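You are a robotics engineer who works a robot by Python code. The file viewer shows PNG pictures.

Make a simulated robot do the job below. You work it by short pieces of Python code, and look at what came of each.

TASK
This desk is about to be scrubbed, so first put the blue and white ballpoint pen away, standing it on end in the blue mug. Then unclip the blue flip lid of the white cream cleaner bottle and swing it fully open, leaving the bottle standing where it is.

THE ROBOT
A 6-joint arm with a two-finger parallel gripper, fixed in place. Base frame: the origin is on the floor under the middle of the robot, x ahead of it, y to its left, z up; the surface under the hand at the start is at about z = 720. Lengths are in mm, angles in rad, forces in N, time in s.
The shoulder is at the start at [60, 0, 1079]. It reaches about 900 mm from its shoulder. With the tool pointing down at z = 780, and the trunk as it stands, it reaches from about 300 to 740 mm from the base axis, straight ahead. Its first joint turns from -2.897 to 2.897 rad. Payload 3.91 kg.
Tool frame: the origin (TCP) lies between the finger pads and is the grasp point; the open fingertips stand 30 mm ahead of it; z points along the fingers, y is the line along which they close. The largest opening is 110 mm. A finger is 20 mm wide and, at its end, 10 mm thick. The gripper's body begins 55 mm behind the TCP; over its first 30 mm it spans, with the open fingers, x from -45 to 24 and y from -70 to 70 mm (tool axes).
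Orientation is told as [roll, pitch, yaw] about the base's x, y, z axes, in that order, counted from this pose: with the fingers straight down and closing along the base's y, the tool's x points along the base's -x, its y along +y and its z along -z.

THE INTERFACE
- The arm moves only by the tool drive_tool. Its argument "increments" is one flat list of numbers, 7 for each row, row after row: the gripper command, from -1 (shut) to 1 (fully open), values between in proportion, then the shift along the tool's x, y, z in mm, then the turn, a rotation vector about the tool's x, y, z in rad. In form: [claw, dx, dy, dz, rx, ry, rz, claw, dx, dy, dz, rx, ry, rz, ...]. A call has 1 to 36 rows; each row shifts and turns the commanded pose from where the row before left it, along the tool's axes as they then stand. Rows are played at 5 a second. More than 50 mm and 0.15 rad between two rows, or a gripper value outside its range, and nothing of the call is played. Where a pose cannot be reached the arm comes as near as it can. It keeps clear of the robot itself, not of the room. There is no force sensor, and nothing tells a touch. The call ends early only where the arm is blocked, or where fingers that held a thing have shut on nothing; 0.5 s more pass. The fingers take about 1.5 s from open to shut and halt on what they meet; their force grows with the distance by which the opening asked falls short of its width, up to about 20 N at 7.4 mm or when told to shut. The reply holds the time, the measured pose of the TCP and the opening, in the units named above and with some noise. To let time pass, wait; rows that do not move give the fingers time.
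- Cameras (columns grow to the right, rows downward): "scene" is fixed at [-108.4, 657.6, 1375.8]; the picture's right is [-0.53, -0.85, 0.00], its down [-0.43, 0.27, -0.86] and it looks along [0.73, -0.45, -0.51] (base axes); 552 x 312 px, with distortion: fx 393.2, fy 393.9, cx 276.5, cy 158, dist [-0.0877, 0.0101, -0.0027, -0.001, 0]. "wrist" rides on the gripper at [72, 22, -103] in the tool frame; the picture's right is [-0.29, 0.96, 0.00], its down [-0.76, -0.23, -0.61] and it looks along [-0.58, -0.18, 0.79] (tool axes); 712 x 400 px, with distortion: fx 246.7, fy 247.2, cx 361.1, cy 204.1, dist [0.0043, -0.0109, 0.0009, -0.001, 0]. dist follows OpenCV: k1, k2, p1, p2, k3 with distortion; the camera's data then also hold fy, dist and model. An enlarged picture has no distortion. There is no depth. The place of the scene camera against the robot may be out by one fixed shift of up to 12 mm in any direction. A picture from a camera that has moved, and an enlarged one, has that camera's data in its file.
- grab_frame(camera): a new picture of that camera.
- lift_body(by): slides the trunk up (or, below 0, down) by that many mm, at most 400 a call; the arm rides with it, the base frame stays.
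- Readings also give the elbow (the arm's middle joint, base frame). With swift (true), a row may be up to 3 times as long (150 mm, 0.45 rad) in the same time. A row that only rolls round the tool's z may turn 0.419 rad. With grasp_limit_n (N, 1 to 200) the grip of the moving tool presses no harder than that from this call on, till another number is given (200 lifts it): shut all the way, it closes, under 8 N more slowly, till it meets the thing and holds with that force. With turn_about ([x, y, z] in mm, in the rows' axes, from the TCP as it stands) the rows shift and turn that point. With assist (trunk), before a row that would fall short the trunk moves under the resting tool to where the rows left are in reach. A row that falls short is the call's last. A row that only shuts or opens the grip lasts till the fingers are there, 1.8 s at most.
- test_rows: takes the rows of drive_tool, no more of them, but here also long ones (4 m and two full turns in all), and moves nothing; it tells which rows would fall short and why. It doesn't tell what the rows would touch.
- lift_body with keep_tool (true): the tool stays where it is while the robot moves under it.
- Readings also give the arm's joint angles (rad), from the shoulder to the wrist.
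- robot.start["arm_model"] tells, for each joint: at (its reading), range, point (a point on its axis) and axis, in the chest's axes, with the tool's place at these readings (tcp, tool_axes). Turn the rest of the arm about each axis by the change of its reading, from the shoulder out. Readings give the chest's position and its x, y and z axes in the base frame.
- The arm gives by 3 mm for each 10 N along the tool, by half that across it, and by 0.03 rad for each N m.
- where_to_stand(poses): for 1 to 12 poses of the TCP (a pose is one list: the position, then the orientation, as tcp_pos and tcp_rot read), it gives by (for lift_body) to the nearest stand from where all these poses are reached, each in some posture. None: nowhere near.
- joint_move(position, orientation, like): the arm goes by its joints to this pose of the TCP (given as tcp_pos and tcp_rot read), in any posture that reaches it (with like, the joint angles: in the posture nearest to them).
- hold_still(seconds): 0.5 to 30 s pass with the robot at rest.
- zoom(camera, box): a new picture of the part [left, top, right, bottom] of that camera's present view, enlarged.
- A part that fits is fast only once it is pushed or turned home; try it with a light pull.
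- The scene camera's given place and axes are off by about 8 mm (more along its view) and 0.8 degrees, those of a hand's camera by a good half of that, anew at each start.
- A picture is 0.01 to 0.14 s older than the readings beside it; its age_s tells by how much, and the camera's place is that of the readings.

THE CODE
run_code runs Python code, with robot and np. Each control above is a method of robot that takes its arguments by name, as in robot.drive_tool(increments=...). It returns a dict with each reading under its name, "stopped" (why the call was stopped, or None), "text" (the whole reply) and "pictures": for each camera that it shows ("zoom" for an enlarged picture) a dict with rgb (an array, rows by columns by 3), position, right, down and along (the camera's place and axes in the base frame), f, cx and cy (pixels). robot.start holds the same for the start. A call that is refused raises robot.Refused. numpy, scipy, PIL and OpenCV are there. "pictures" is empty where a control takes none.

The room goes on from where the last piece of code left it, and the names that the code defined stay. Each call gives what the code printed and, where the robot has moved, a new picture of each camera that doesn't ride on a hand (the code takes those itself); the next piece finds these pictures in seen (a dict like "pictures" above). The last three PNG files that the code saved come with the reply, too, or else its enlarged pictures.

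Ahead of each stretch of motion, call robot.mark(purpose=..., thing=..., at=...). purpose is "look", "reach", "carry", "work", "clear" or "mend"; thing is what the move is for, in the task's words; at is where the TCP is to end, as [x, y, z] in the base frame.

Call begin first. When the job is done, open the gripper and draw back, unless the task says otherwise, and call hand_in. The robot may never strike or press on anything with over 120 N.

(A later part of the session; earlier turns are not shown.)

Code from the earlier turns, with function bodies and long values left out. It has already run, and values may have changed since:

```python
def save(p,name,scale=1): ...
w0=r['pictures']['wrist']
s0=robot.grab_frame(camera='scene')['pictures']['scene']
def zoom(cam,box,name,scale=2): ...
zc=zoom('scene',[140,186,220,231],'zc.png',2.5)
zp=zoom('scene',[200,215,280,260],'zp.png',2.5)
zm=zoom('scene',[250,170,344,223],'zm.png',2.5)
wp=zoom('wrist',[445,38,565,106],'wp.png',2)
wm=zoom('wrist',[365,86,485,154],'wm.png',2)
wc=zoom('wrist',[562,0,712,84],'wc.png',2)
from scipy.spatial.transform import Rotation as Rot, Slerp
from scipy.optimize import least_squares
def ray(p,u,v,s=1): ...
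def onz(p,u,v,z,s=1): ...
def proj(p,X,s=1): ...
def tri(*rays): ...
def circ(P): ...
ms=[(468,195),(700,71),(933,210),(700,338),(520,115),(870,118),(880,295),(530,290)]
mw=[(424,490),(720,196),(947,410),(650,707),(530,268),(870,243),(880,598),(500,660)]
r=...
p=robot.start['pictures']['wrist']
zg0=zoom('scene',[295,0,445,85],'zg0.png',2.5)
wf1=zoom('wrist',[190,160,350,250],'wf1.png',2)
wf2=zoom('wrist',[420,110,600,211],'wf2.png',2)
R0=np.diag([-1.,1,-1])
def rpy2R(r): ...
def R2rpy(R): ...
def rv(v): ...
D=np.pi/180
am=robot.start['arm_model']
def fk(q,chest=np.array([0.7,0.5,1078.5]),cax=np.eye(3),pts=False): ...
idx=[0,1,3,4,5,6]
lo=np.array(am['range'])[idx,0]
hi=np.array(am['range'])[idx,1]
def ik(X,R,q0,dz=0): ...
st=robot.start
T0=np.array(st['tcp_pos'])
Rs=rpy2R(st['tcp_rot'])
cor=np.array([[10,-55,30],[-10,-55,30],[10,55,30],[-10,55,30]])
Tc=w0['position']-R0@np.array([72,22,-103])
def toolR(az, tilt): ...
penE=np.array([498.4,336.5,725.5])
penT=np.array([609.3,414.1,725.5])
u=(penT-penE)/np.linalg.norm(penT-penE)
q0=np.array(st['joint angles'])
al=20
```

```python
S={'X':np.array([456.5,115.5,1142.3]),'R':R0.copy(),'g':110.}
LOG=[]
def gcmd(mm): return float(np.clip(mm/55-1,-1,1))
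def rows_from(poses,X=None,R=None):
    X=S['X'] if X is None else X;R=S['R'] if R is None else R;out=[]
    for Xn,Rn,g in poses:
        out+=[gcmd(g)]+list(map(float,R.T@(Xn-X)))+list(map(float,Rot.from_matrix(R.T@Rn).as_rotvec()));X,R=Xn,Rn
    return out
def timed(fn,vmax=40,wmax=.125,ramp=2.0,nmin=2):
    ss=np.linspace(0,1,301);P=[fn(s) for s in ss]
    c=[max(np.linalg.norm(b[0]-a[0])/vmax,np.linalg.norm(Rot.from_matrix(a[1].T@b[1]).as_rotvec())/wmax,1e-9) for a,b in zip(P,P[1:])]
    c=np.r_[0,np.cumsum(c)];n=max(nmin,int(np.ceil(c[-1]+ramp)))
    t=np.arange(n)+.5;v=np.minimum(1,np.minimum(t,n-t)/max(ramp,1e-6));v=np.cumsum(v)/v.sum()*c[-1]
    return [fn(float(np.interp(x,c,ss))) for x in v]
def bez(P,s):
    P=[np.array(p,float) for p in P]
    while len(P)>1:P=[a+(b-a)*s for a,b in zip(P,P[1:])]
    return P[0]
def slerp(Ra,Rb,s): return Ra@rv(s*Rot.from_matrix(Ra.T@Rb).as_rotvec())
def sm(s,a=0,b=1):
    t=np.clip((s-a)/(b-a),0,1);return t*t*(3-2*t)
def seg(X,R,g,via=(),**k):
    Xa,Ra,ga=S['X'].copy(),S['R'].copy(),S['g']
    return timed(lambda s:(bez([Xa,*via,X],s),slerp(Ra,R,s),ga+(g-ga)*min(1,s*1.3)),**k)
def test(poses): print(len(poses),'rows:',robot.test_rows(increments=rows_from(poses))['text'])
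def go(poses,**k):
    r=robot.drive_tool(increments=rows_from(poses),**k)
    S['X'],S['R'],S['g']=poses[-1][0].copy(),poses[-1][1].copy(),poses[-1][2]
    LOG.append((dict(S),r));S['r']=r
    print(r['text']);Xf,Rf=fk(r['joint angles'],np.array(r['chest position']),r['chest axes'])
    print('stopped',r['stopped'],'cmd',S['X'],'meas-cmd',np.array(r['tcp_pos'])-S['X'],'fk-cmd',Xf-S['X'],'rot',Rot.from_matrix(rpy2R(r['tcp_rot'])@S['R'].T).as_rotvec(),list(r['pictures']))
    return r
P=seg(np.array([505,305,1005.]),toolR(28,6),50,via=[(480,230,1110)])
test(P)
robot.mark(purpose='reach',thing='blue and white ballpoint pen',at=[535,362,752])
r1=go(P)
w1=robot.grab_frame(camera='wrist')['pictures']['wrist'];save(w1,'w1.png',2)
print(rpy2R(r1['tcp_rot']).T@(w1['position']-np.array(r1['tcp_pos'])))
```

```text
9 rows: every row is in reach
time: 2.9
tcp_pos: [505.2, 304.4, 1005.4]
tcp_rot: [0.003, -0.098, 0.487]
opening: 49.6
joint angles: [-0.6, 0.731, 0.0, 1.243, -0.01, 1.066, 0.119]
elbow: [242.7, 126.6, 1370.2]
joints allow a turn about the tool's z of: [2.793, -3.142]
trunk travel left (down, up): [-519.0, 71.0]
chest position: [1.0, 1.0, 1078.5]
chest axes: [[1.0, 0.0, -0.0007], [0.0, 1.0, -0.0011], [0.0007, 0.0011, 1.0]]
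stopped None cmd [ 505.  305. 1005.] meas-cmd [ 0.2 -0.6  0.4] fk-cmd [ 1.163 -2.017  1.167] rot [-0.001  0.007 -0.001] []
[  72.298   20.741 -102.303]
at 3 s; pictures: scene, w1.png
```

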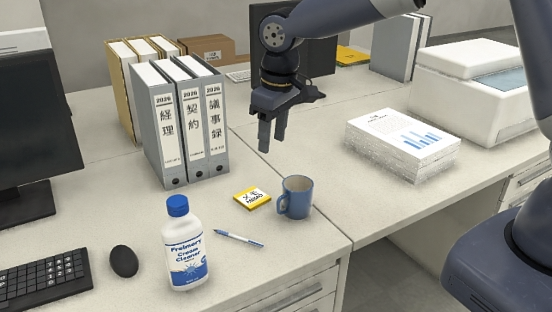

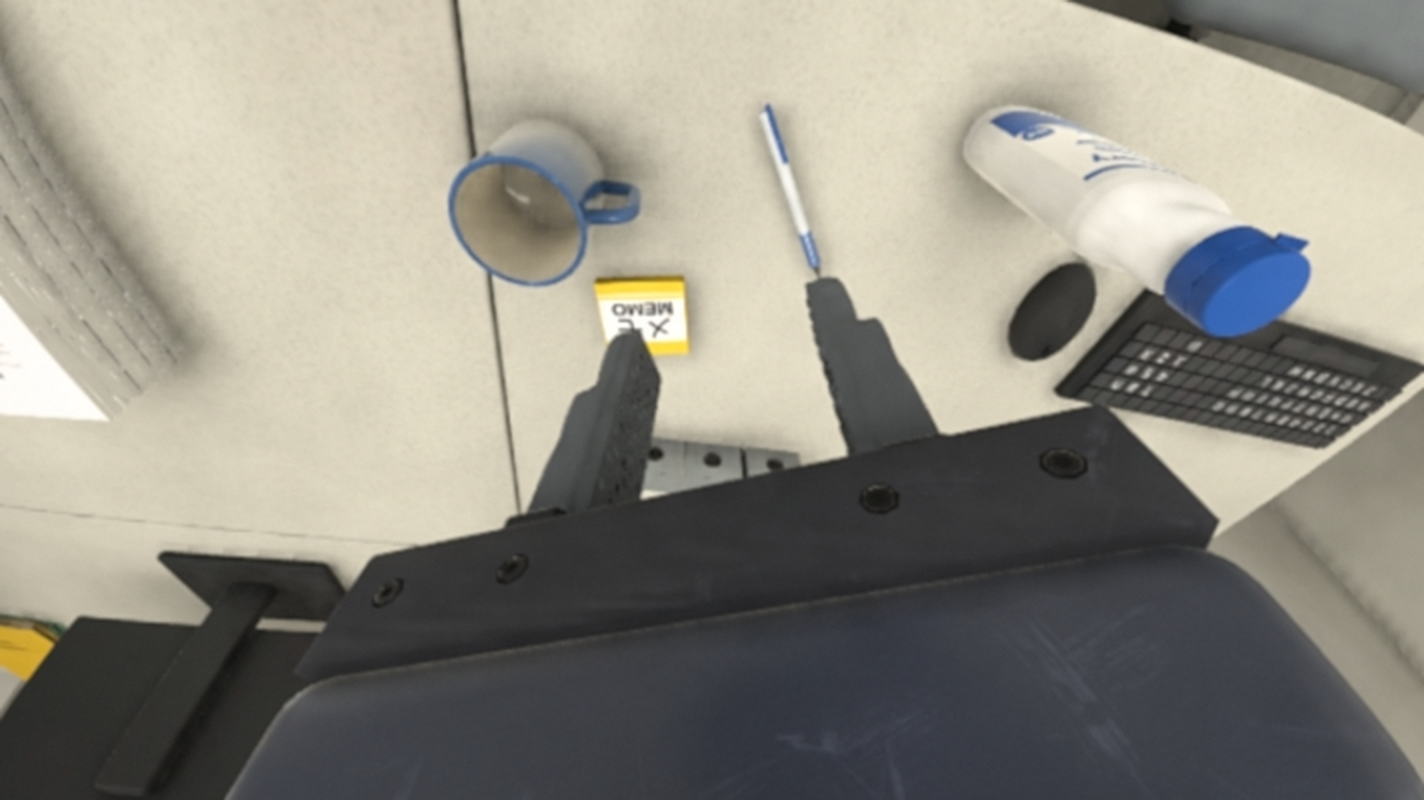

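```python
w1c=zoom('wrist',[560,103,690,176],'w1c.png',2)
w1p=zoom('wrist',[285,45,505,185],'w1p.png',2)
w1m=zoom('wrist',[190,50,370,151],'w1m.png',2)
for p in (w1,w1c,w1p,w1m): print(p['rgb'].shape,p['f'],p['cx'],p['cy'],p['position'],p['along'])
```

```text
(400, 712, 3) 246.7 361.1 204.1 [ 423.2  284.1 1100.2] [ 0.663  0.153 -0.733]
(398, 712, 3) 1213.0 -983.1 528.9 [ 423.2  284.1 1100.2] [ 0.663  0.153 -0.733]
(398, 712, 3) 697.2 258.6 451.6 [ 423.2  284.1 1100.2] [ 0.663  0.153 -0.733]
(398, 712, 3) 965.5 674.1 605.1 [ 423.2  284.1 1100.2] [ 0.663  0.153 -0.733]
at 3 s; pictures: w1c.png, w1p.png, w1m.png
```

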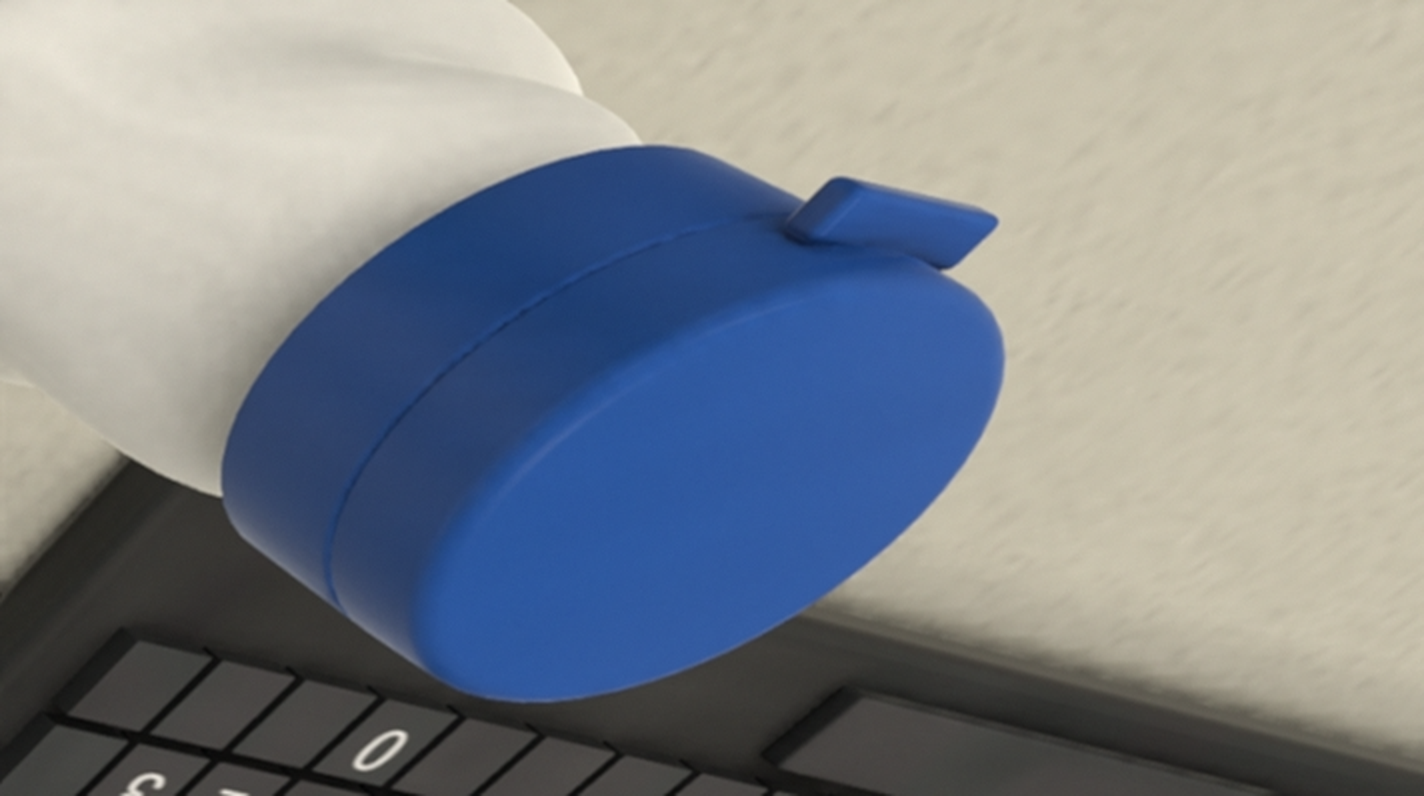

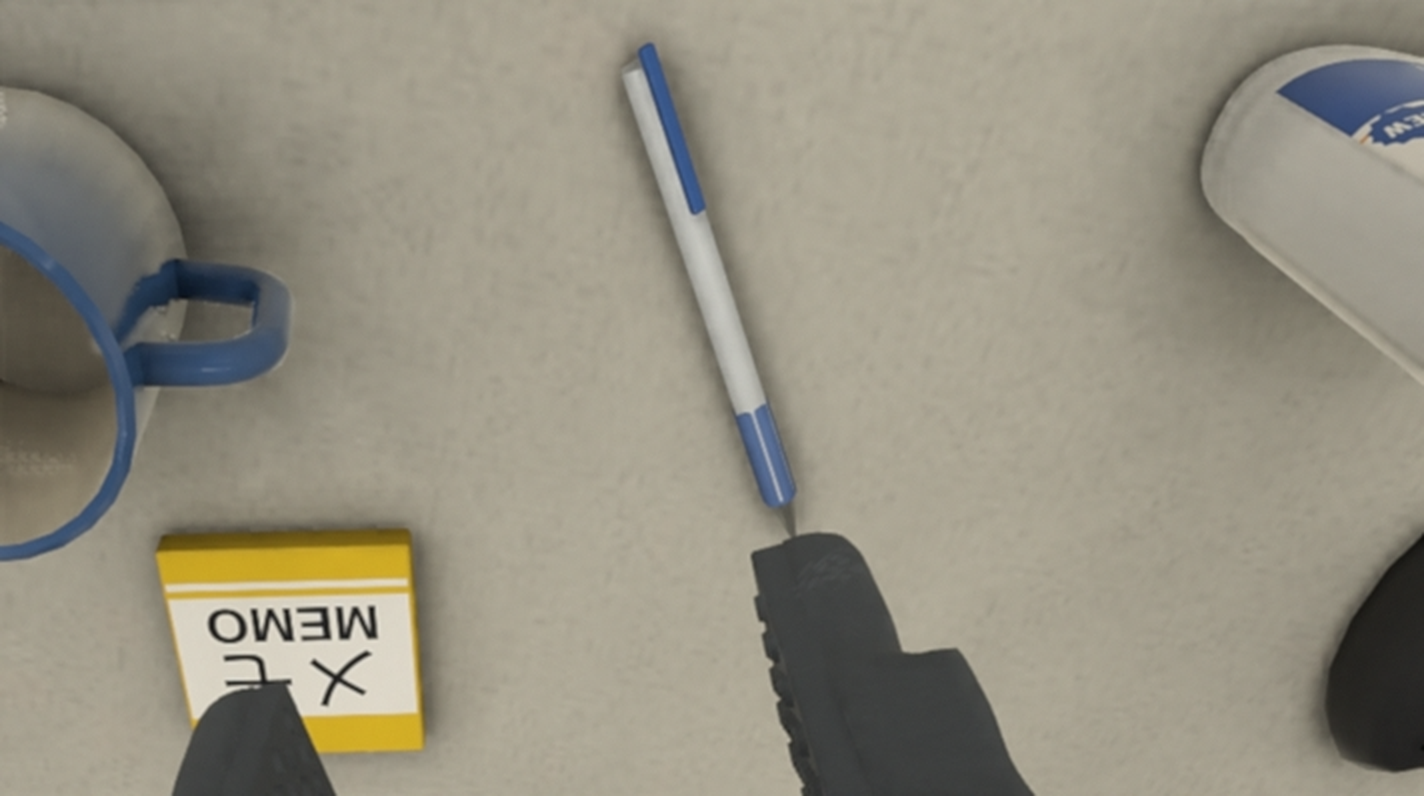

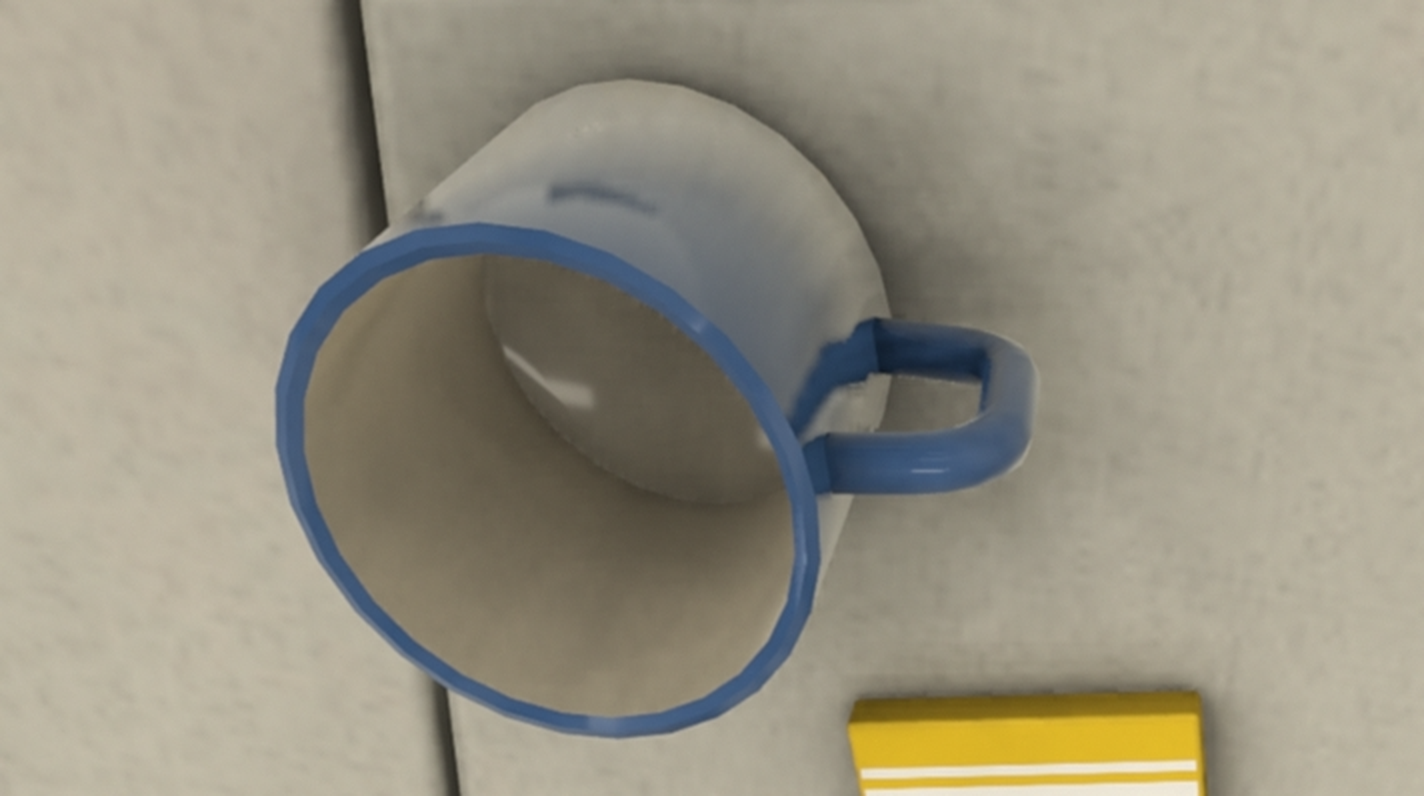

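```python
zg1=zoom('scene',[225,108,319,161],'zg1.png',2.5)
w1b=zoom('wrist',[465,45,695,175],'w1b.png',2)
zme=zoom('scene',[160,155,280,223],'zme.png',2.5)
```

```text
at 3 s; pictures: zg1.png, w1b.png, zme.png
```

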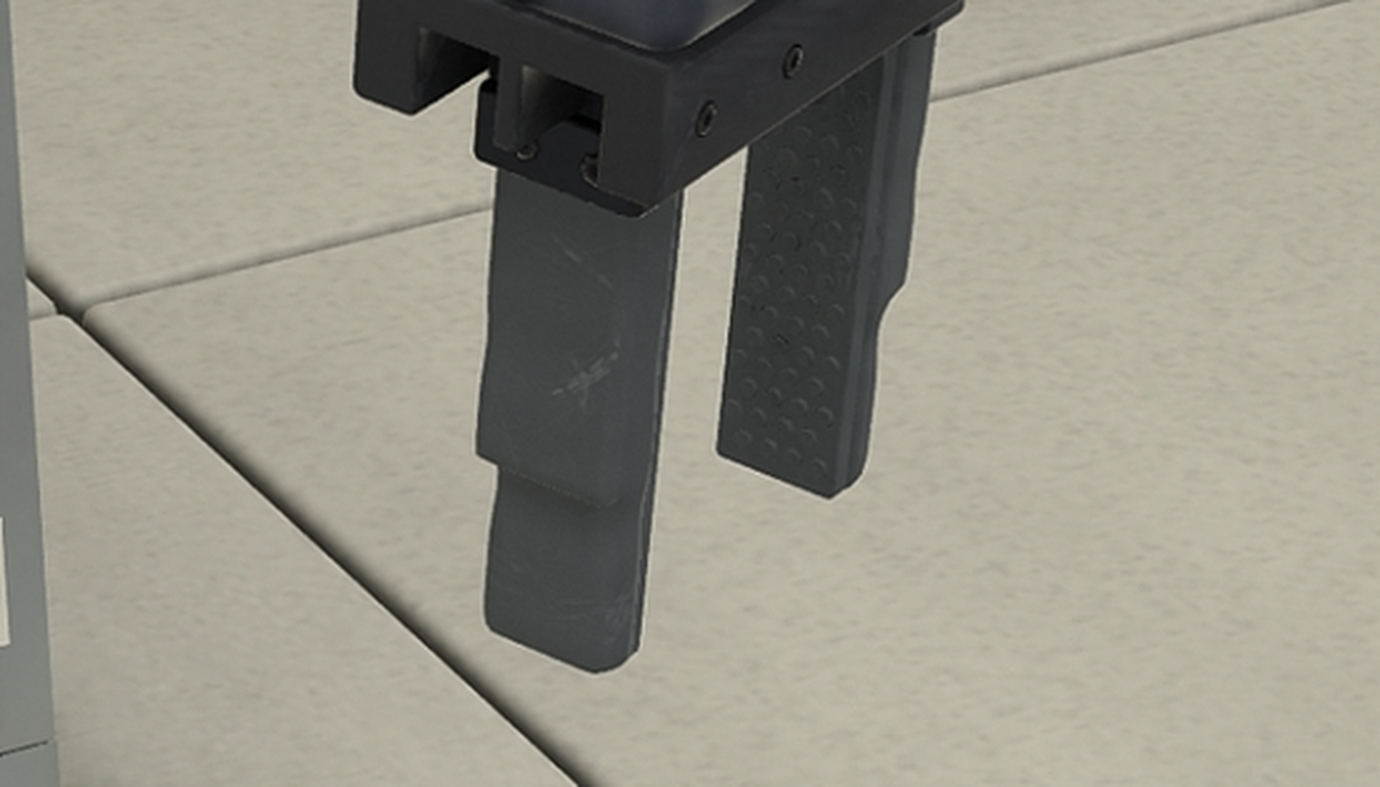

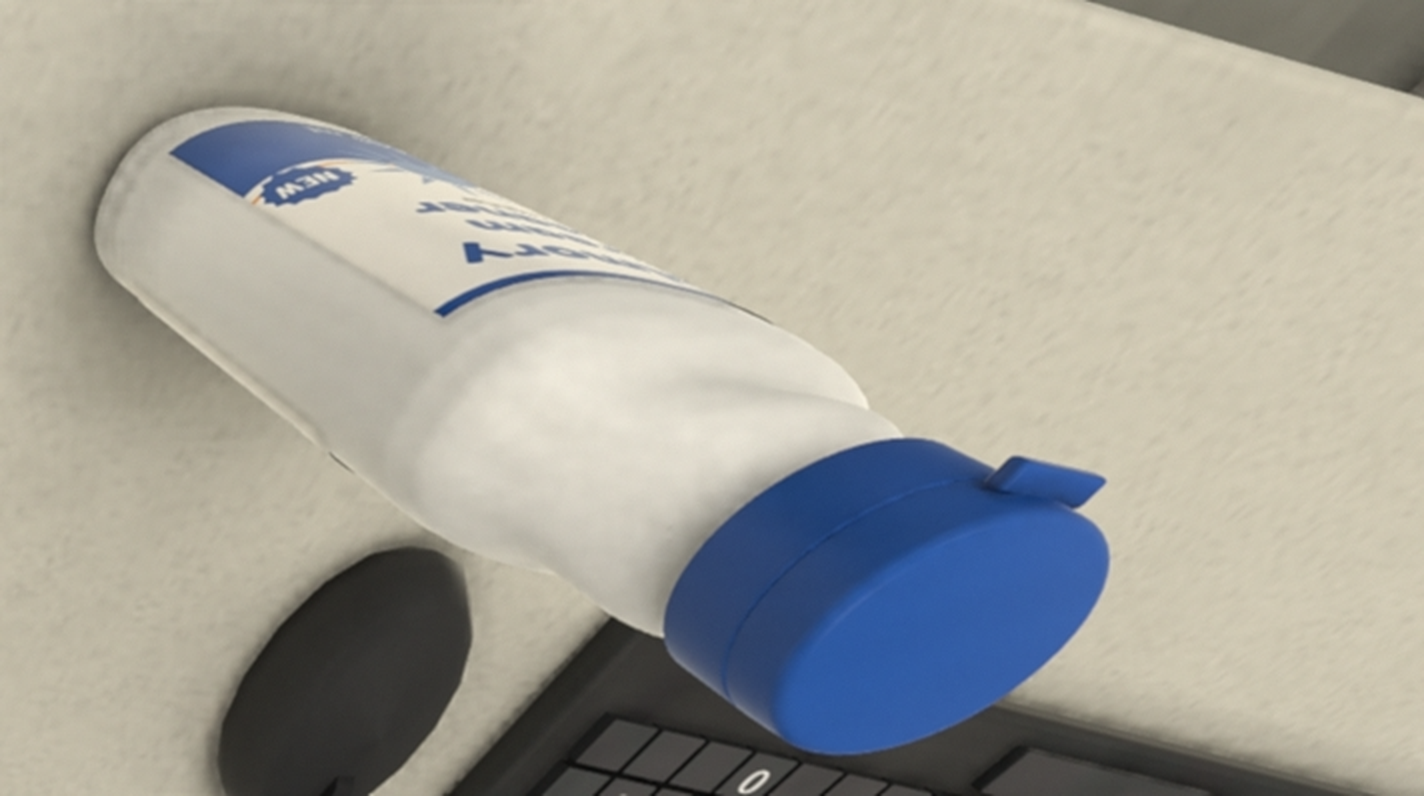

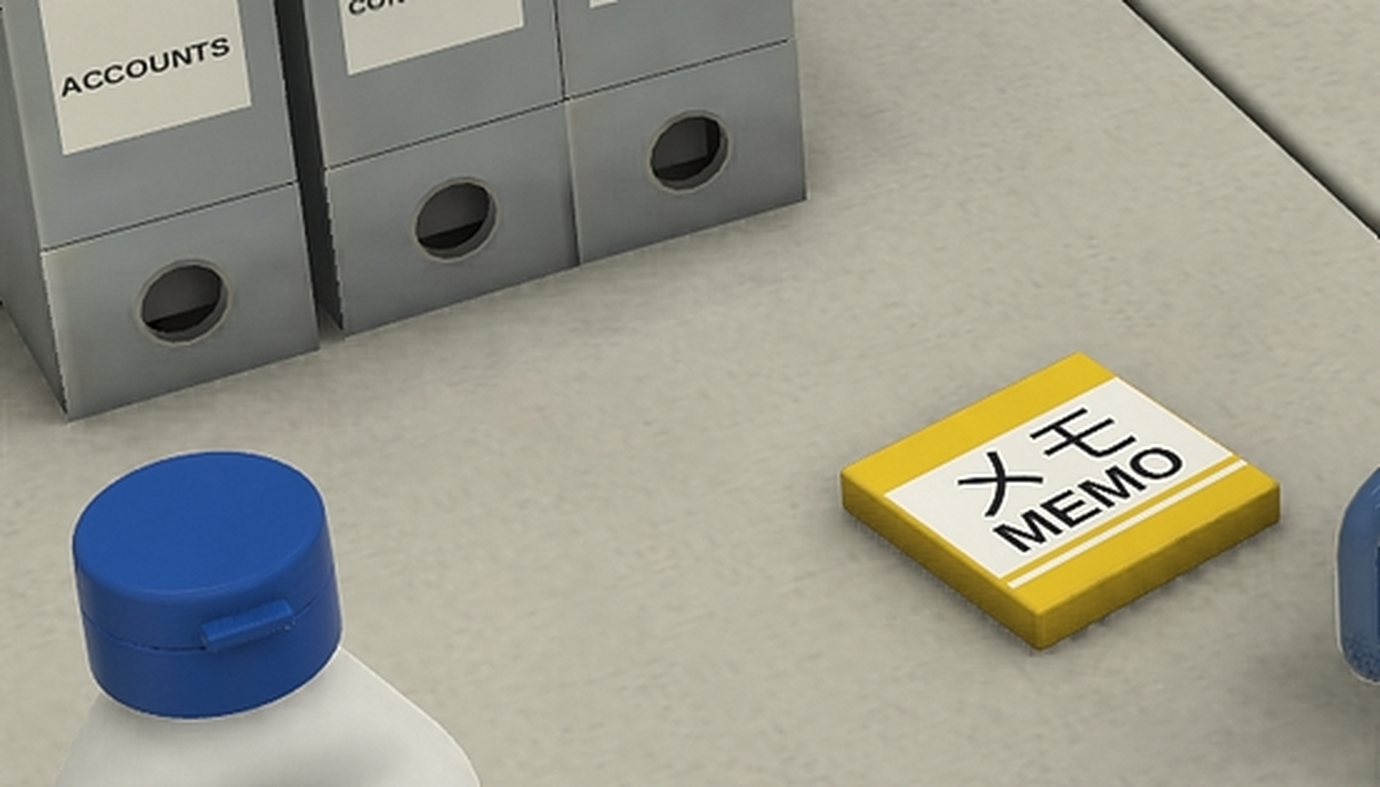

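```python
CAMT=np.array([71.8,21.6,-102.7])
CAMR=Rs.T@np.array([w0['right'],w0['down'],w0['along']]).T
print(CAMR, rpy2R(r1['tcp_rot']).T@np.array([w1['right'],w1['down'],w1['along']]).T)
CAMR=Rot.from_matrix(CAMR).as_matrix()
STOPS=[dict(r=st,w=w0,cmd=(np.array([456.5,115.5,1142.3]),R0)),dict(r=r1,w=w1,cmd=(LOG[0][0]['X'],LOG[0][0]['R']))]
# obs: (stop or None for scene, pic, scale, u, v)
PTS={
'mA':[(None,zme,2.5,1232,455),(1,w1p,2,169,599),(0,wf2,2,144,296),(0,wm,2,868,712)],
'mB':[(None,zme,2.5,997,577),(1,w1p,2,410,594)],
'mC':[(None,zme,2.5,885,494),(1,w1p,2,419,713)],
'mD':[(None,zme,2.5,1116,377),(0,wf2,2,189,416)],
'mbot1':[(None,zme,2.5,1041,651),(1,w1m,2,1198,691)],
'mbot2':[(None,zme,2.5,1279,520),(1,w1m,2,855,700)],
'tip':[(None,zp,2.5,225,254),(0,wp,2,940,713)],
'end':[(None,zp,2.5,1078,540),(0,wp,2,482,155),(1,w1p,2,636,63)],
'clip':[(None,zp,2.5,837,447),(0,wp,2,641,300),(1,w1p,2,698,212)],
'tabL':[(None,zc,2.5,660,421),(1,w1c,2,997,218)],
'tabR':[(None,zc,2.5,783,386),(1,w1c,2,862,190)],
'lab1':[(1,w1b,2,170,154),(0,wc,2,176,222)],
'lab2':[(1,w1b,2,445,317),(0,wc,2,646,191)],
'hole3':[(None,zme,2.5,689,151),(0,wf2,2,412,727)],
'bind':[(None,zme,2.5,806,199),(0,wf2,2,290,706)],
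}
# fingers: (camera stop or None, pic, scale,u,v, tool stop, tool point)
FIN=[(None,zg0,2.5,858,655,0,(10,-55,30)),(None,zg0,2.5,795,632,0,(-10,-55,30)),
(None,zg1,2.5,831,499,1,(10,-24.9,30)),(None,zg1,2.5,717,453,1,(-10,-24.9,30)),
(0,wf1,2,762,147,0,(10,-55,30)),(0,wf1,2,886,355,0,(-10,-55,30)),(0,wf2,2,279,145,0,(10,55,30)),(0,wf2,2,297,392,0,(-10,55,30)),
(1,w1p,2,751,551,1,(10,24.9,30)),(1,w1p,2,287,682,1,(10,-24.9,30))]
CIR={'mug':[(None,zm,2.5,ms),(0,wm,2,mw),(1,w1m,2,[(276,410),(320,287),(480,224),(620,260),(740,355),(819,540),(760,690),(620,739),(460,695),(320,560)])],
'top':[(None,zc,2.5,[(680,145),(520,188),(780,167),(600,154),(470,240),(820,207)]),(1,w1c,2,[(1004,360),(965,475),(870,565),(750,638),(620,686),(540,701)])],
'seam':[(None,zc,2.5,[(478,397),(520,425),(570,438),(630,440),(800,378),(835,340)]),(1,w1c,2,[(329,570),(345,497),(400,417),(500,330),(600,270),(700,230),(760,217)]),(0,wc,2,[(1197,275),(1220,195),(1290,105),(1380,25)])],
'bot':[(None,zc,2.5,[(495,495),(550,530),(630,542),(720,530),(800,490),(845,445)]),(1,w1c,2,[(222,480),(250,390),(330,295),(440,213),(550,163),(640,146)]),(0,wc,2,[(1089,275),(1115,195),(1200,90),(1300,15)])]}
CIR0={'mug':[566,196,815,39],'top':[505,520,925,20],'seam':[505,520,915,20],'bot':[505,520,900,20]}
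def BA(verbose=True,deskprior=1.0):
    global CAL
    names=list(PTS);cn=list(CIR);ns=len(STOPS)
    x0=np.r_[np.zeros(13+6*ns),np.concatenate([tri(*[ray(p,a,b,s) for _,p,s,a,b in PTS[n]])[0] for n in names]),np.concatenate([CIR0[c] for c in cn])]
    def unpack(x):
        tools=[(np.array(s['r']['tcp_pos'])+x[13+6*i:16+6*i],rv(x[16+6*i:19+6*i])@rpy2R(s['r']['tcp_rot'])) for i,s in enumerate(STOPS)]
        cams={None:(s0['position']+x[:3],rv(x[3:6])@np.array([s0['right'],s0['down'],s0['along']]).T)}
        for i,(X,R) in enumerate(tools): cams[i]=(X+R@(CAMT+x[6:9]),R@rv(x[9:12])@CAMR)
        k=13+6*ns;pts={n:x[k+3*i:k+3*i+3] for i,n in enumerate(names)};k+=3*len(names)
        return tools,cams,pts,{n:x[k+4*i:k+4*i+4] for i,n in enumerate(cn)}
    def nrm(p,s,a,b): return np.array([((a+.5)/s-.5-p['cx'])/p['f'],((b+.5)/s-.5-p['cy'])/p['f']])
    def f(x,lab=None):
        tools,cams,pts,cir=unpack(x);r=[x[:3]/10,x[3:6]/.012,x[6:9]/3,x[9:12]/.006,[x[12]/1]]
        for i,s in enumerate(STOPS):
            X,R=tools[i];w=s['w'];Rw=np.array([w['right'],w['down'],w['along']]).T@CAMR.T
            r+=[x[13+6*i:16+6*i]/.9,x[16+6*i:19+6*i]/.002,(X+R@CAMT-w['position'])/.9,Rot.from_matrix(Rw@R.T).as_rotvec()/.002,(X-s['cmd'][0])/1.2]
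        def e(c,p,s,a,b,X):
            o,R=cams[c];v=R.T@(X-o);return (v[:2]/v[2]-nrm(p,s,a,b))*p['f']*s
        for n in names:
            for c,p,s,a,b in PTS[n]:
                r.append(e(c,p,s,a,b,pts[n])/3)
                if lab is not None and np.linalg.norm(r[-1])>1.5: print(n,c,r[-1]*3)
        for c,p,s,a,b,i,q in FIN:
            q=np.array(q,float);q[1]+=np.sign(q[1])*x[12]
            r.append(e(c,p,s,a,b,tools[i][0]+tools[i][1]@q)/4)
            if lab is not None and np.linalg.norm(r[-1])>1.2: print('fin',c,i,r[-1]*4)
        for n in cn:
            cx,cy,cz,cr=cir[n]
            for c,p,s,L in CIR[n]:
                o,R=cams[c]
                for a,b in L:
                    d=R@np.r_[nrm(p,s,a,b),1];Q=o+d*(cz-o[2])/d[2];r.append([(np.hypot(Q[0]-cx,Q[1]-cy)-cr)/.5])
        r+=[(cir['top'][:2]-cir['seam'][:2])/.1,(cir['bot'][[0,1,3]]-cir['seam'][[0,1,3]])/.1]
        r.append([(pts[n][2]-720)/deskprior for n in('mbot1','mbot2','bind')])
        return np.concatenate(r)
    s=least_squares(f,x0,loss='soft_l1',x_scale='jac',max_nfev=40);x=s.x
    tools,cams,pts,cir=unpack(x);CAL=dict(x=x,tools=tools,cams=cams,pts=pts,cir=cir)
    if verbose:
        f(x,1);print('cost',s.cost,'scene',x[:3],x[3:6]/D,'wrist',x[6:9],x[9:12]/D,x[12]);print(x[13:13+6*ns].reshape(-1,6))
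        for n in names:print(n,pts[n])
        for n in cn:print(n,cir[n])
BA(deskprior=20)
```

```text
[[-0.29  -0.758 -0.584]
 [ 0.957 -0.229 -0.178]
 [ 0.001 -0.61   0.792]] [[-0.29  -0.759 -0.583]
 [ 0.957 -0.23  -0.177]
 [ 0.    -0.609  0.793]]
fin 0 0 [6.442 8.466]
fin 0 0 [-0.775 -8.921]
fin 0 0 [ -0.081 -11.127]
cost 31.246458321363303 scene [ 10.445   5.729 -11.228] [-0.168  0.45   0.636] wrist [ 0.315 -0.761 -1.384] [0.209 0.013 0.328] 0.5957063555992991
[[ 0.129 -0.604 -0.361  0.002  0.001 -0.001]
 [ 3.859 -0.429 -0.191  0.    -0.001 -0.001]]
mA [660.708 231.643 728.775]
mB [646.117 302.617 729.537]
mC [688.066 310.994 729.815]
mD [703.568 240.165 728.738]
mbot1 [631.031 299.733 717.238]
mbot2 [646.386 226.99  716.819]
tip [611.684 414.065 721.681]
end [499.445 336.985 720.742]
clip [526.984 359.455 726.359]
tabL [462.285 527.278 927.646]
tabR [462.119 514.229 927.63 ]
lab1 [474.04  482.745 740.512]
lab2 [471.781 474.417 863.22 ]
hole3 [832.669 295.985 742.242]
bind [832.795 264.151 717.145]
mug [569.247 194.692 807.559  40.018]
top [485.545 520.905 932.873  18.992]
seam [485.549 520.928 922.918  20.23 ]
bot [485.553 520.939 909.303  20.223]
at 3 s; pictures: none, as the robot has not moved
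```

```python
penE=np.array([498.,336.5,725]);penT=np.array([610,413.5,725]);u=(penT-penE)/np.linalg.norm(penT-penE)
Rg=toolR(34.6,20);G=penE+47*u-Rg@np.array([5,0,27.5]);print(G)
P=seg(G-Rg[:,2]*50,Rg,36,via=[(508,335,900)])
test(P)
r2=go(P)
w2=robot.grab_frame(camera='wrist')['pictures']['wrist'];save(w2,'w2.png',2)
STOPS.append(dict(r=r2,w=w2,cmd=(S['X'].copy(),S['R'].copy())))
print(rpy2R(r2['tcp_rot']).T@(w2['position']-np.array(r2['tcp_pos'])))
w2p=zoom('wrist',[140,55,480,246],'w2p.png',2)
zg2=zoom('scene',[190,185,310,253],'zg2.png',2.5)
```

```text
[532.855 360.454 752.552]
8 rows: every row is in reach
time: 4.8
tcp_pos: [516.2, 349.7, 801.0]
tcp_rot: [-0.001, -0.343, 0.604]
opening: 37.5
joint angles: [-0.661, 1.1, 0.0, 1.342, -0.058, 0.354, 0.108]
elbow: [305.5, 189.8, 1268.5]
joints allow a turn about the tool's z of: [2.793, -3.142]
trunk travel left (down, up): [-519.0, 71.0]
chest position: [0.7, 1.8, 1079.2]
chest axes: [[1.0, 0.0, -0.0008], [0.0, 1.0, -0.0013], [0.0008, 0.0013, 1.0]]
stopped None cmd [518.779 350.743 799.536] meas-cmd [-2.579 -1.043  1.464] fk-cmd [-3.219 -0.844  2.176] rot [-0.004  0.004 -0.   ] []
[  71.938   21.555 -101.316]
at 5 s; pictures: scene, w2.png, w2p.png, zg2.png
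```

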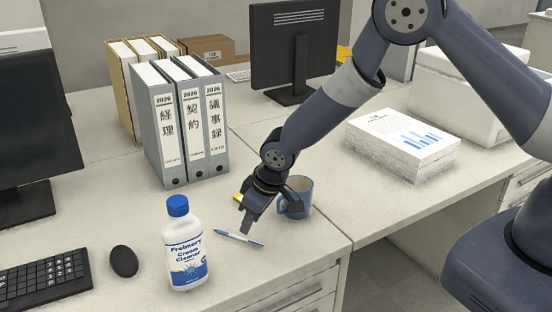

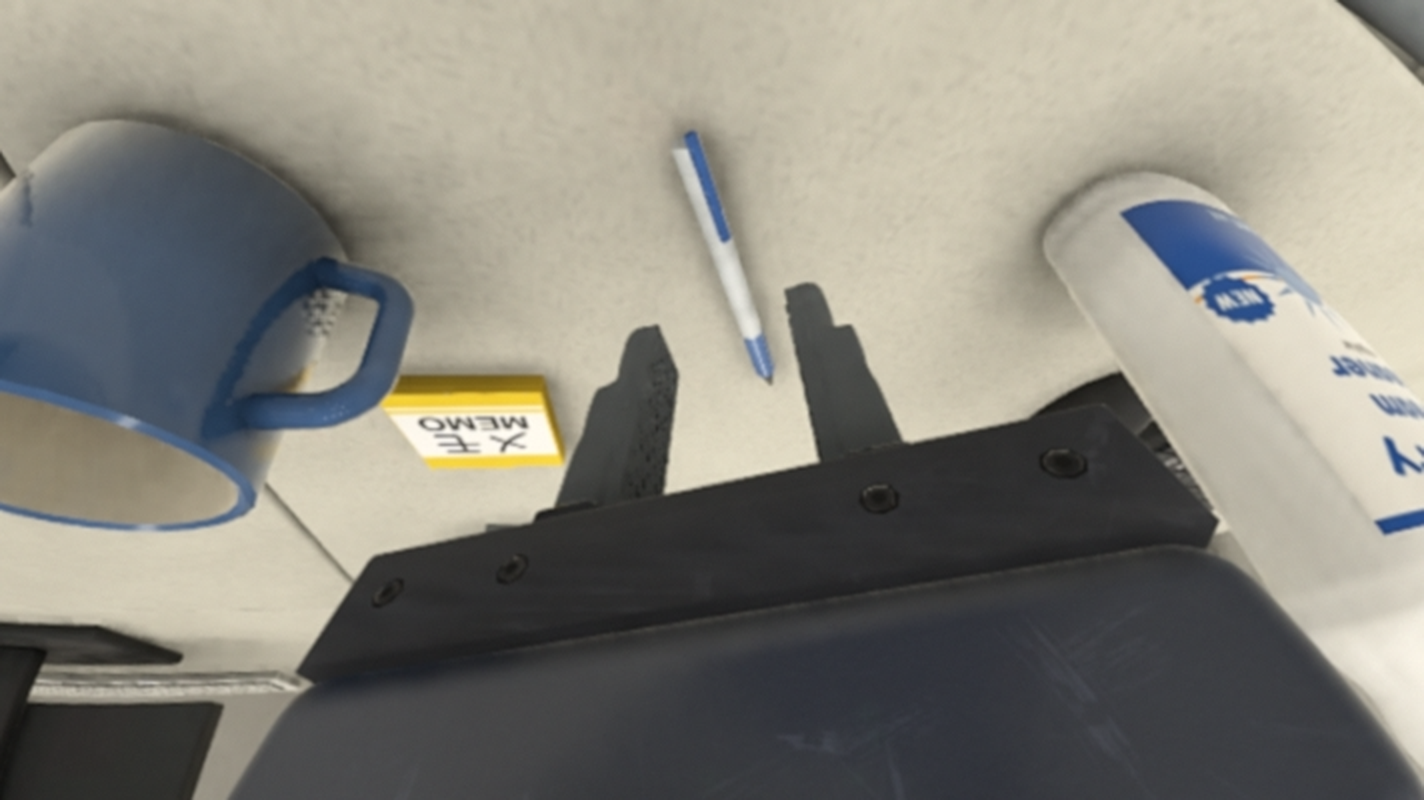

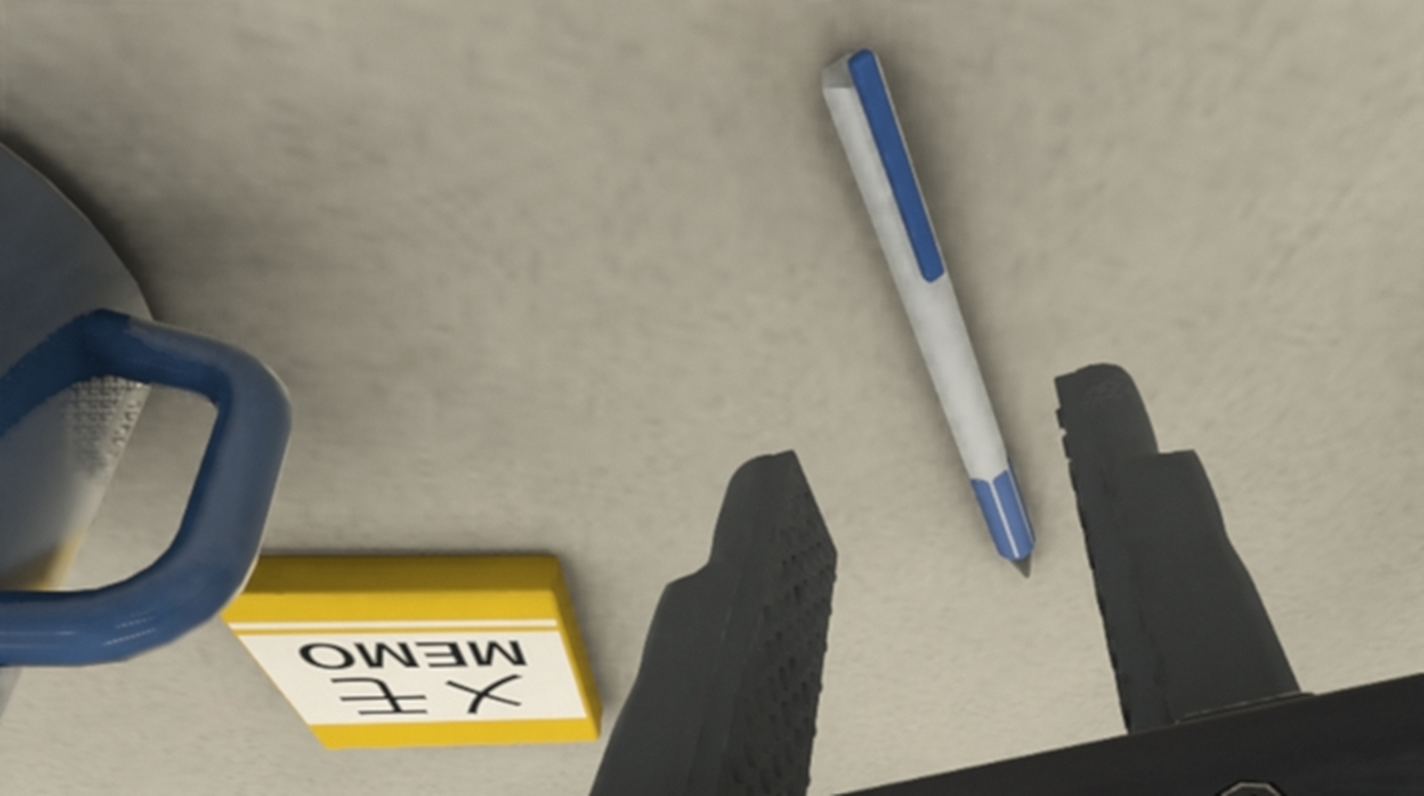

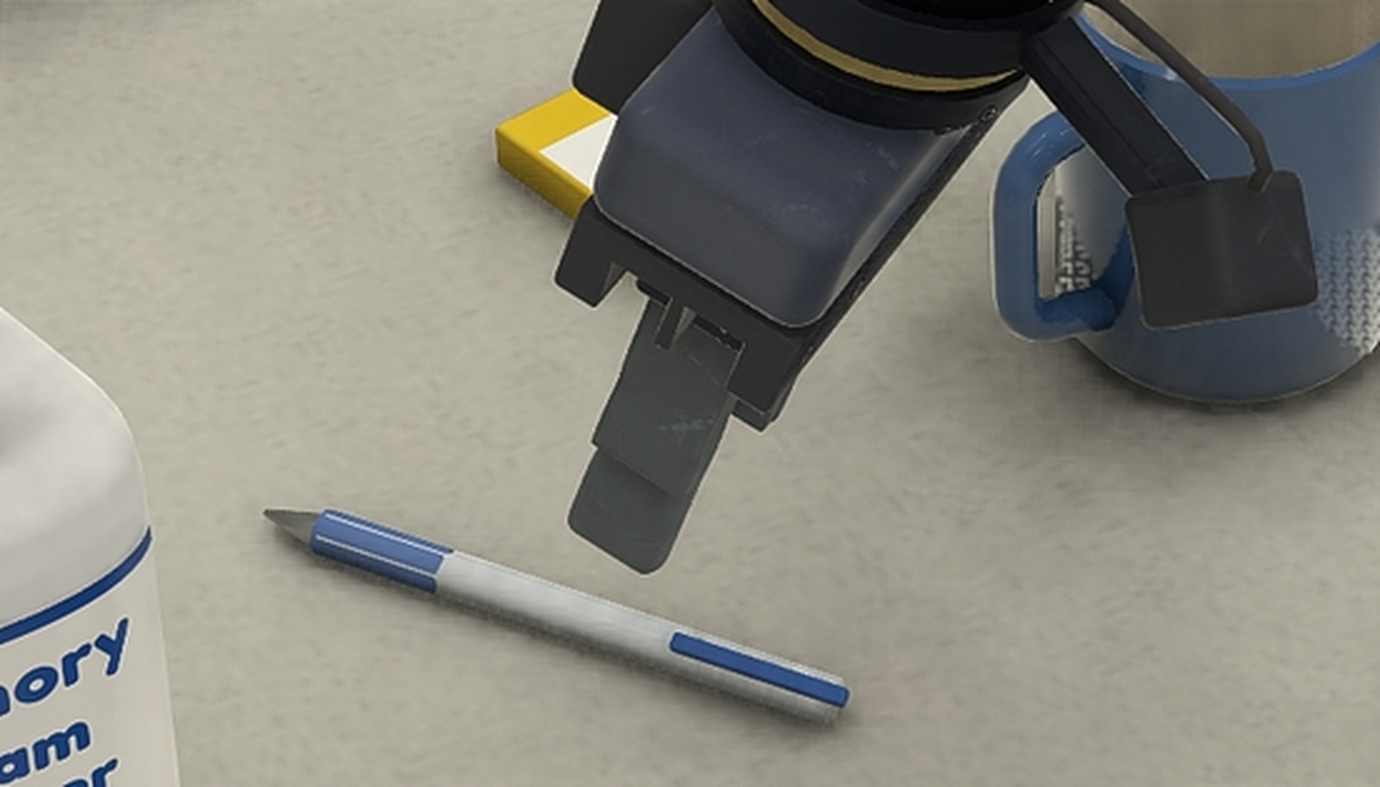

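```python
w2b=zoom('wrist',[480,80,712,280],'w2b.png',2)
PTS['mA'].append((2,w2p,2,238,636));PTS['mB'].append((2,w2p,2,558,631));PTS['mC'].append((2,w2p,2,586,717));PTS['mD'].append((2,w2p,2,309,725))
PTS['mbot1'].append((2,w2p,2,557,554));PTS['tip'].append((2,w2p,2,1026,576));PTS['end'].append((2,w2p,2,843,70));PTS['clip'].append((2,w2p,2,935,278))
FIN+=[(2,w2p,2,793,449,2,(10,-18.6,30)),(2,w2p,2,837,551,2,(-10,-18.6,30)),(2,w2p,2,1054,377,2,(10,18.6,30))]
BA(deskprior=20)
X,R=CAL['tools'][2]
for n in('tip','end','clip'): print(n,R.T@(CAL['pts'][n]-X))
print(X)
BA(deskprior=.5)
X,R=CAL['tools'][2]
for n in('tip','end','clip'): print(n,R.T@(CAL['pts'][n]-X))
print(X)
```

```text
lab2 1 [-2.071 -6.57 ]
lab2 0 [3.856 3.142]
fin None 0 [-6.307 -3.141]
fin None 0 [-5.996 -3.298]
fin 0 0 [-1.331  4.786]
fin 0 0 [ 8.715 11.306]
fin 0 0 [  0.314 -30.879]
fin 0 0 [  4.506 -28.666]
fin 1 1 [ -5.786 -11.386]
fin 1 1 [-2.734 -5.058]
fin 2 2 [7.607 3.5  ]
fin 2 2 [-6.163 -7.139]
cost 111.45165747493074 scene [13.869  8.384 -6.308] [0.377 0.363 0.114] wrist [-1.048 -0.786  0.316] [-0.013 -0.157  1.073] 0.12433556453154104
[[-0.09  -0.993 -0.362  0.003  0.    -0.002]
 [ 7.409 -1.587  0.216 -0.    -0.001 -0.002]
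 [ 6.175  0.233 -0.378  0.001 -0.     0.   ]]
mA [665.632 230.225 726.835]
mB [652.989 301.324 726.712]
mC [695.249 309.491 727.285]
mD [709.286 238.392 726.585]
mbot1 [637.2   299.139 714.864]
mbot2 [651.43  225.844 714.365]
tip [619.325 414.358 720.168]
end [505.11  337.993 718.736]
clip [533.206 360.388 724.668]
tabL [470.631 527.6   927.77 ]
tabR [470.265 514.464 927.727]
lab1 [480.428 478.499 748.998]
lab2 [474.941 459.274 881.539]
hole3 [840.77  293.018 739.935]
bind [840.642 261.173 714.369]
mug [572.995 194.036 805.892  40.082]
top [494.13  520.903 932.936  19.159]
seam [494.137 520.921 925.593  23.101]
bot [494.134 520.949 912.086  23.097]
tip [-82.49   -1.988 114.953]
end [47.343  0.016 70.032]
clip [11.595  2.492 76.518]
[522.375 349.933 800.622]
fin 1 1 [-4.459 -2.41 ]
fin 2 2 [2.264 5.487]
cost 21.364483337508013 scene [  7.141  -1.521 -13.631] [-0.351  0.487  1.176] wrist [ 0.674 -1.151 -2.274] [ 0.291  0.16  -0.272] 0.9121864604769886
[[-0.18  -0.759 -0.517  0.001  0.001  0.   ]
 [ 0.559 -0.572 -0.113  0.    -0.     0.   ]
 [ 0.103  0.496 -0.987  0.001  0.001  0.   ]]
mA [655.869 232.429 731.693]
mB [641.158 302.514 731.459]
mC [682.537 311.423 731.981]
mD [698.22  241.444 731.735]
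mbot1 [625.57  299.95  719.977]
mbot2 [641.557 227.715 719.966]
tip [605.207 413.158 724.066]
end [494.613 335.431 723.357]
clip [521.653 358.196 729.037]
tabL [455.687 524.95  928.662]
tabR [455.672 512.001 928.67 ]
lab1 [467.509 479.851 743.21 ]
lab2 [466.964 478.119 857.771]
hole3 [825.586 298.191 744.924]
bind [826.088 266.499 720.009]
mug [565.808 194.853 809.663  39.83 ]
top [478.845 518.857 933.819  18.872]
seam [478.854 518.88  923.96   20.066]
bot [478.864 518.884 910.4    20.059]
tip [-77.056   1.342 108.152]
end [50.484  0.141 63.371]
clip [15.439  3.532 69.852]
[516.303 350.196 800.013]
at 5 s; pictures: w2b.png
```

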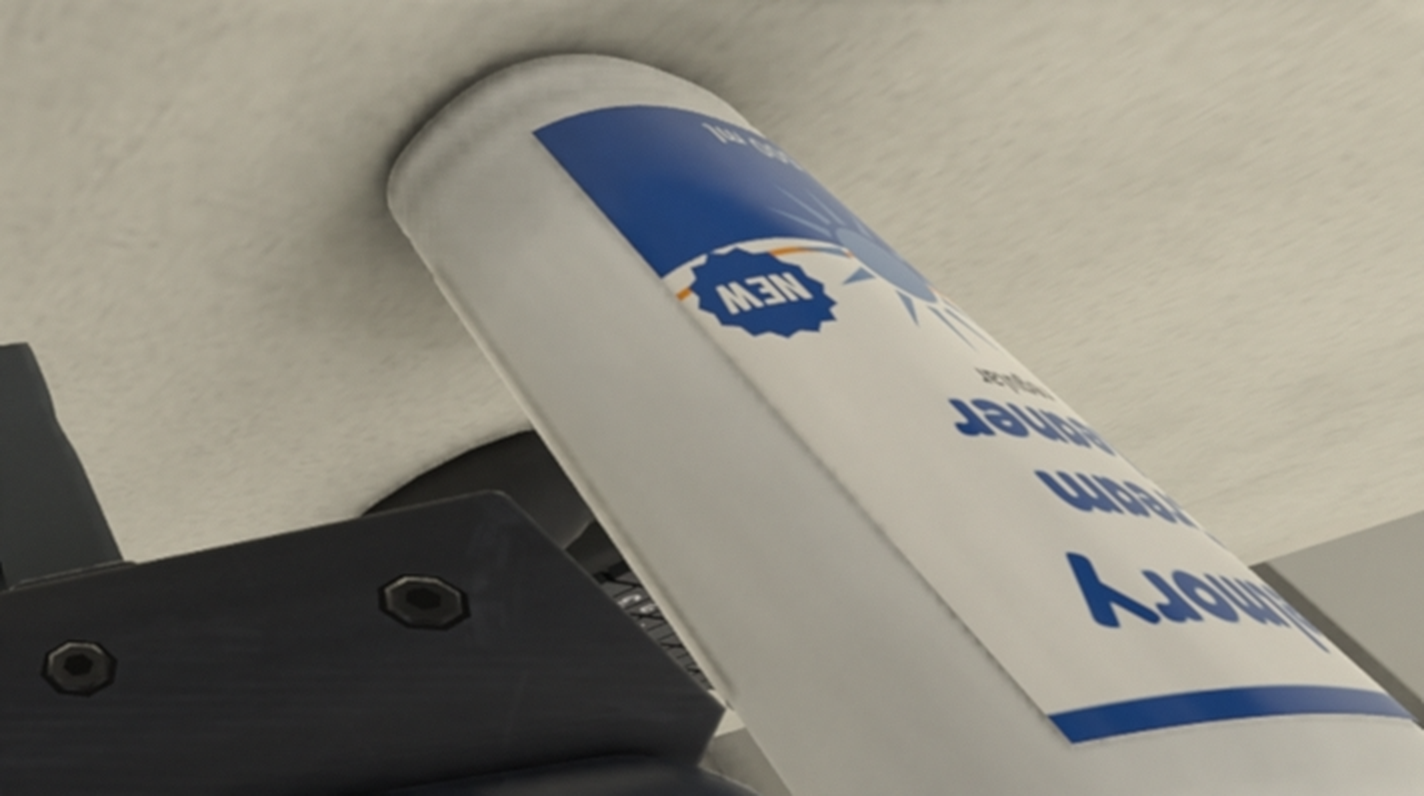

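```python
import scipy.optimize as so
def least_squares(f,x0,**k):
    if k.get('loss')=='soft_l1':
        x0=so.least_squares(f,x0,method='lm').x
    return so.least_squares(f,x0,**k)
PTS['lab1'].append((2,w2b,2,532,132));PTS['lab2'].append((2,w2b,2,1072,742))
BA(deskprior=20)
X,R=CAL['tools'][2]
for n in('tip','end','clip'): print(n,R.T@(CAL['pts'][n]-X))
print(X, S['X'])
```

```text
fin 1 1 [-4.42  -2.361]
fin 2 2 [2.344 5.47 ]
cost 21.980715475802427 scene [  6.122  -0.948 -13.315] [-0.331  0.457  1.178] wrist [ 0.761 -1.142 -2.187] [ 0.29   0.114 -0.258] 0.9008773213244816
[[-0.195 -0.857 -0.465  0.     0.001 -0.   ]
 [ 0.758 -0.548 -0.216 -0.    -0.001 -0.   ]
 [-0.026  0.55  -0.97   0.001  0.001  0.   ]]
mA [656.599 232.363 731.144]
mB [641.974 302.613 730.831]
mC [683.393 311.553 731.423]
mD [699.058 241.397 731.189]
mbot1 [626.497 300.025 719.142]
mbot2 [642.695 227.539 718.801]
tip [605.977 413.49  723.375]
end [495.097 335.618 722.535]
clip [522.246 358.432 728.258]
tabL [456.107 525.407 928.279]
tabR [456.086 512.431 928.287]
lab1 [468.715 482.677 738.608]
lab2 [468.363 482.209 852.887]
hole3 [826.83  298.246 744.28 ]
bind [827.261 266.511 719.394]
mug [566.349 194.781 809.123  39.899]
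top [479.305 519.299 933.468  18.907]
seam [479.313 519.322 923.563  20.1  ]
bot [479.323 519.327 909.981  20.092]
tip [-77.668   1.009 109.118]
end [50.217 -0.097 64.359]
clip [15.046  3.26  70.838]
[516.174 350.25  800.03 ] [518.779 350.743 799.536]
at 5 s; pictures: none, as the robot has not moved
```

```python
penE=np.array([495.,335.5,724]);penT=np.array([605.6,413.3,724]);u=(penT-penE)/np.linalg.norm(penT-penE)
c=penE+42*u;c[2]=720.3
G=c-Rg@np.array([10,0,30])+np.array([1.5,.4,-.4]);print(G)
robot.mark(purpose='reach',thing='blue and white ballpoint pen',at=[float(v) for v in G.round()])
P=seg(G,Rg,28,vmax=22,ramp=1.5)
P+=[(G,Rg,0)]
r3=go(P)
w3=robot.grab_frame(camera='wrist')['pictures']['wrist']
w3p=zoom('wrist',[240,70,500,250],'w3p.png',2)
zg3=zoom('scene',[190,195,310,263],'zg3.png',2.5)
```

```text
[530.141 359.574 751.511]
time: 6.7
tcp_pos: [527.8, 358.3, 751.3]
tcp_rot: [0.0, -0.348, 0.603]
opening: 8.9
joint angles: [-0.658, 1.234, 0.0, 1.237, -0.052, 0.321, 0.103]
elbow: [321.8, 201.4, 1228.5]
joints allow a turn about the tool's z of: [2.793, -3.142]
trunk travel left (down, up): [-519.0, 71.0]
chest position: [0.8, 1.9, 1079.2]
chest axes: [[1.0, 0.0, -0.0009], [0.0, 1.0, -0.0014], [0.0009, 0.0014, 1.0]]
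stopped None cmd [530.141 359.574 751.511] meas-cmd [-2.341 -1.274 -0.211] fk-cmd [-1.678 -0.926  1.63 ] rot [-0.001  0.001 -0.001] []
at 7 s; pictures: scene, w3p.png, zg3.png
```

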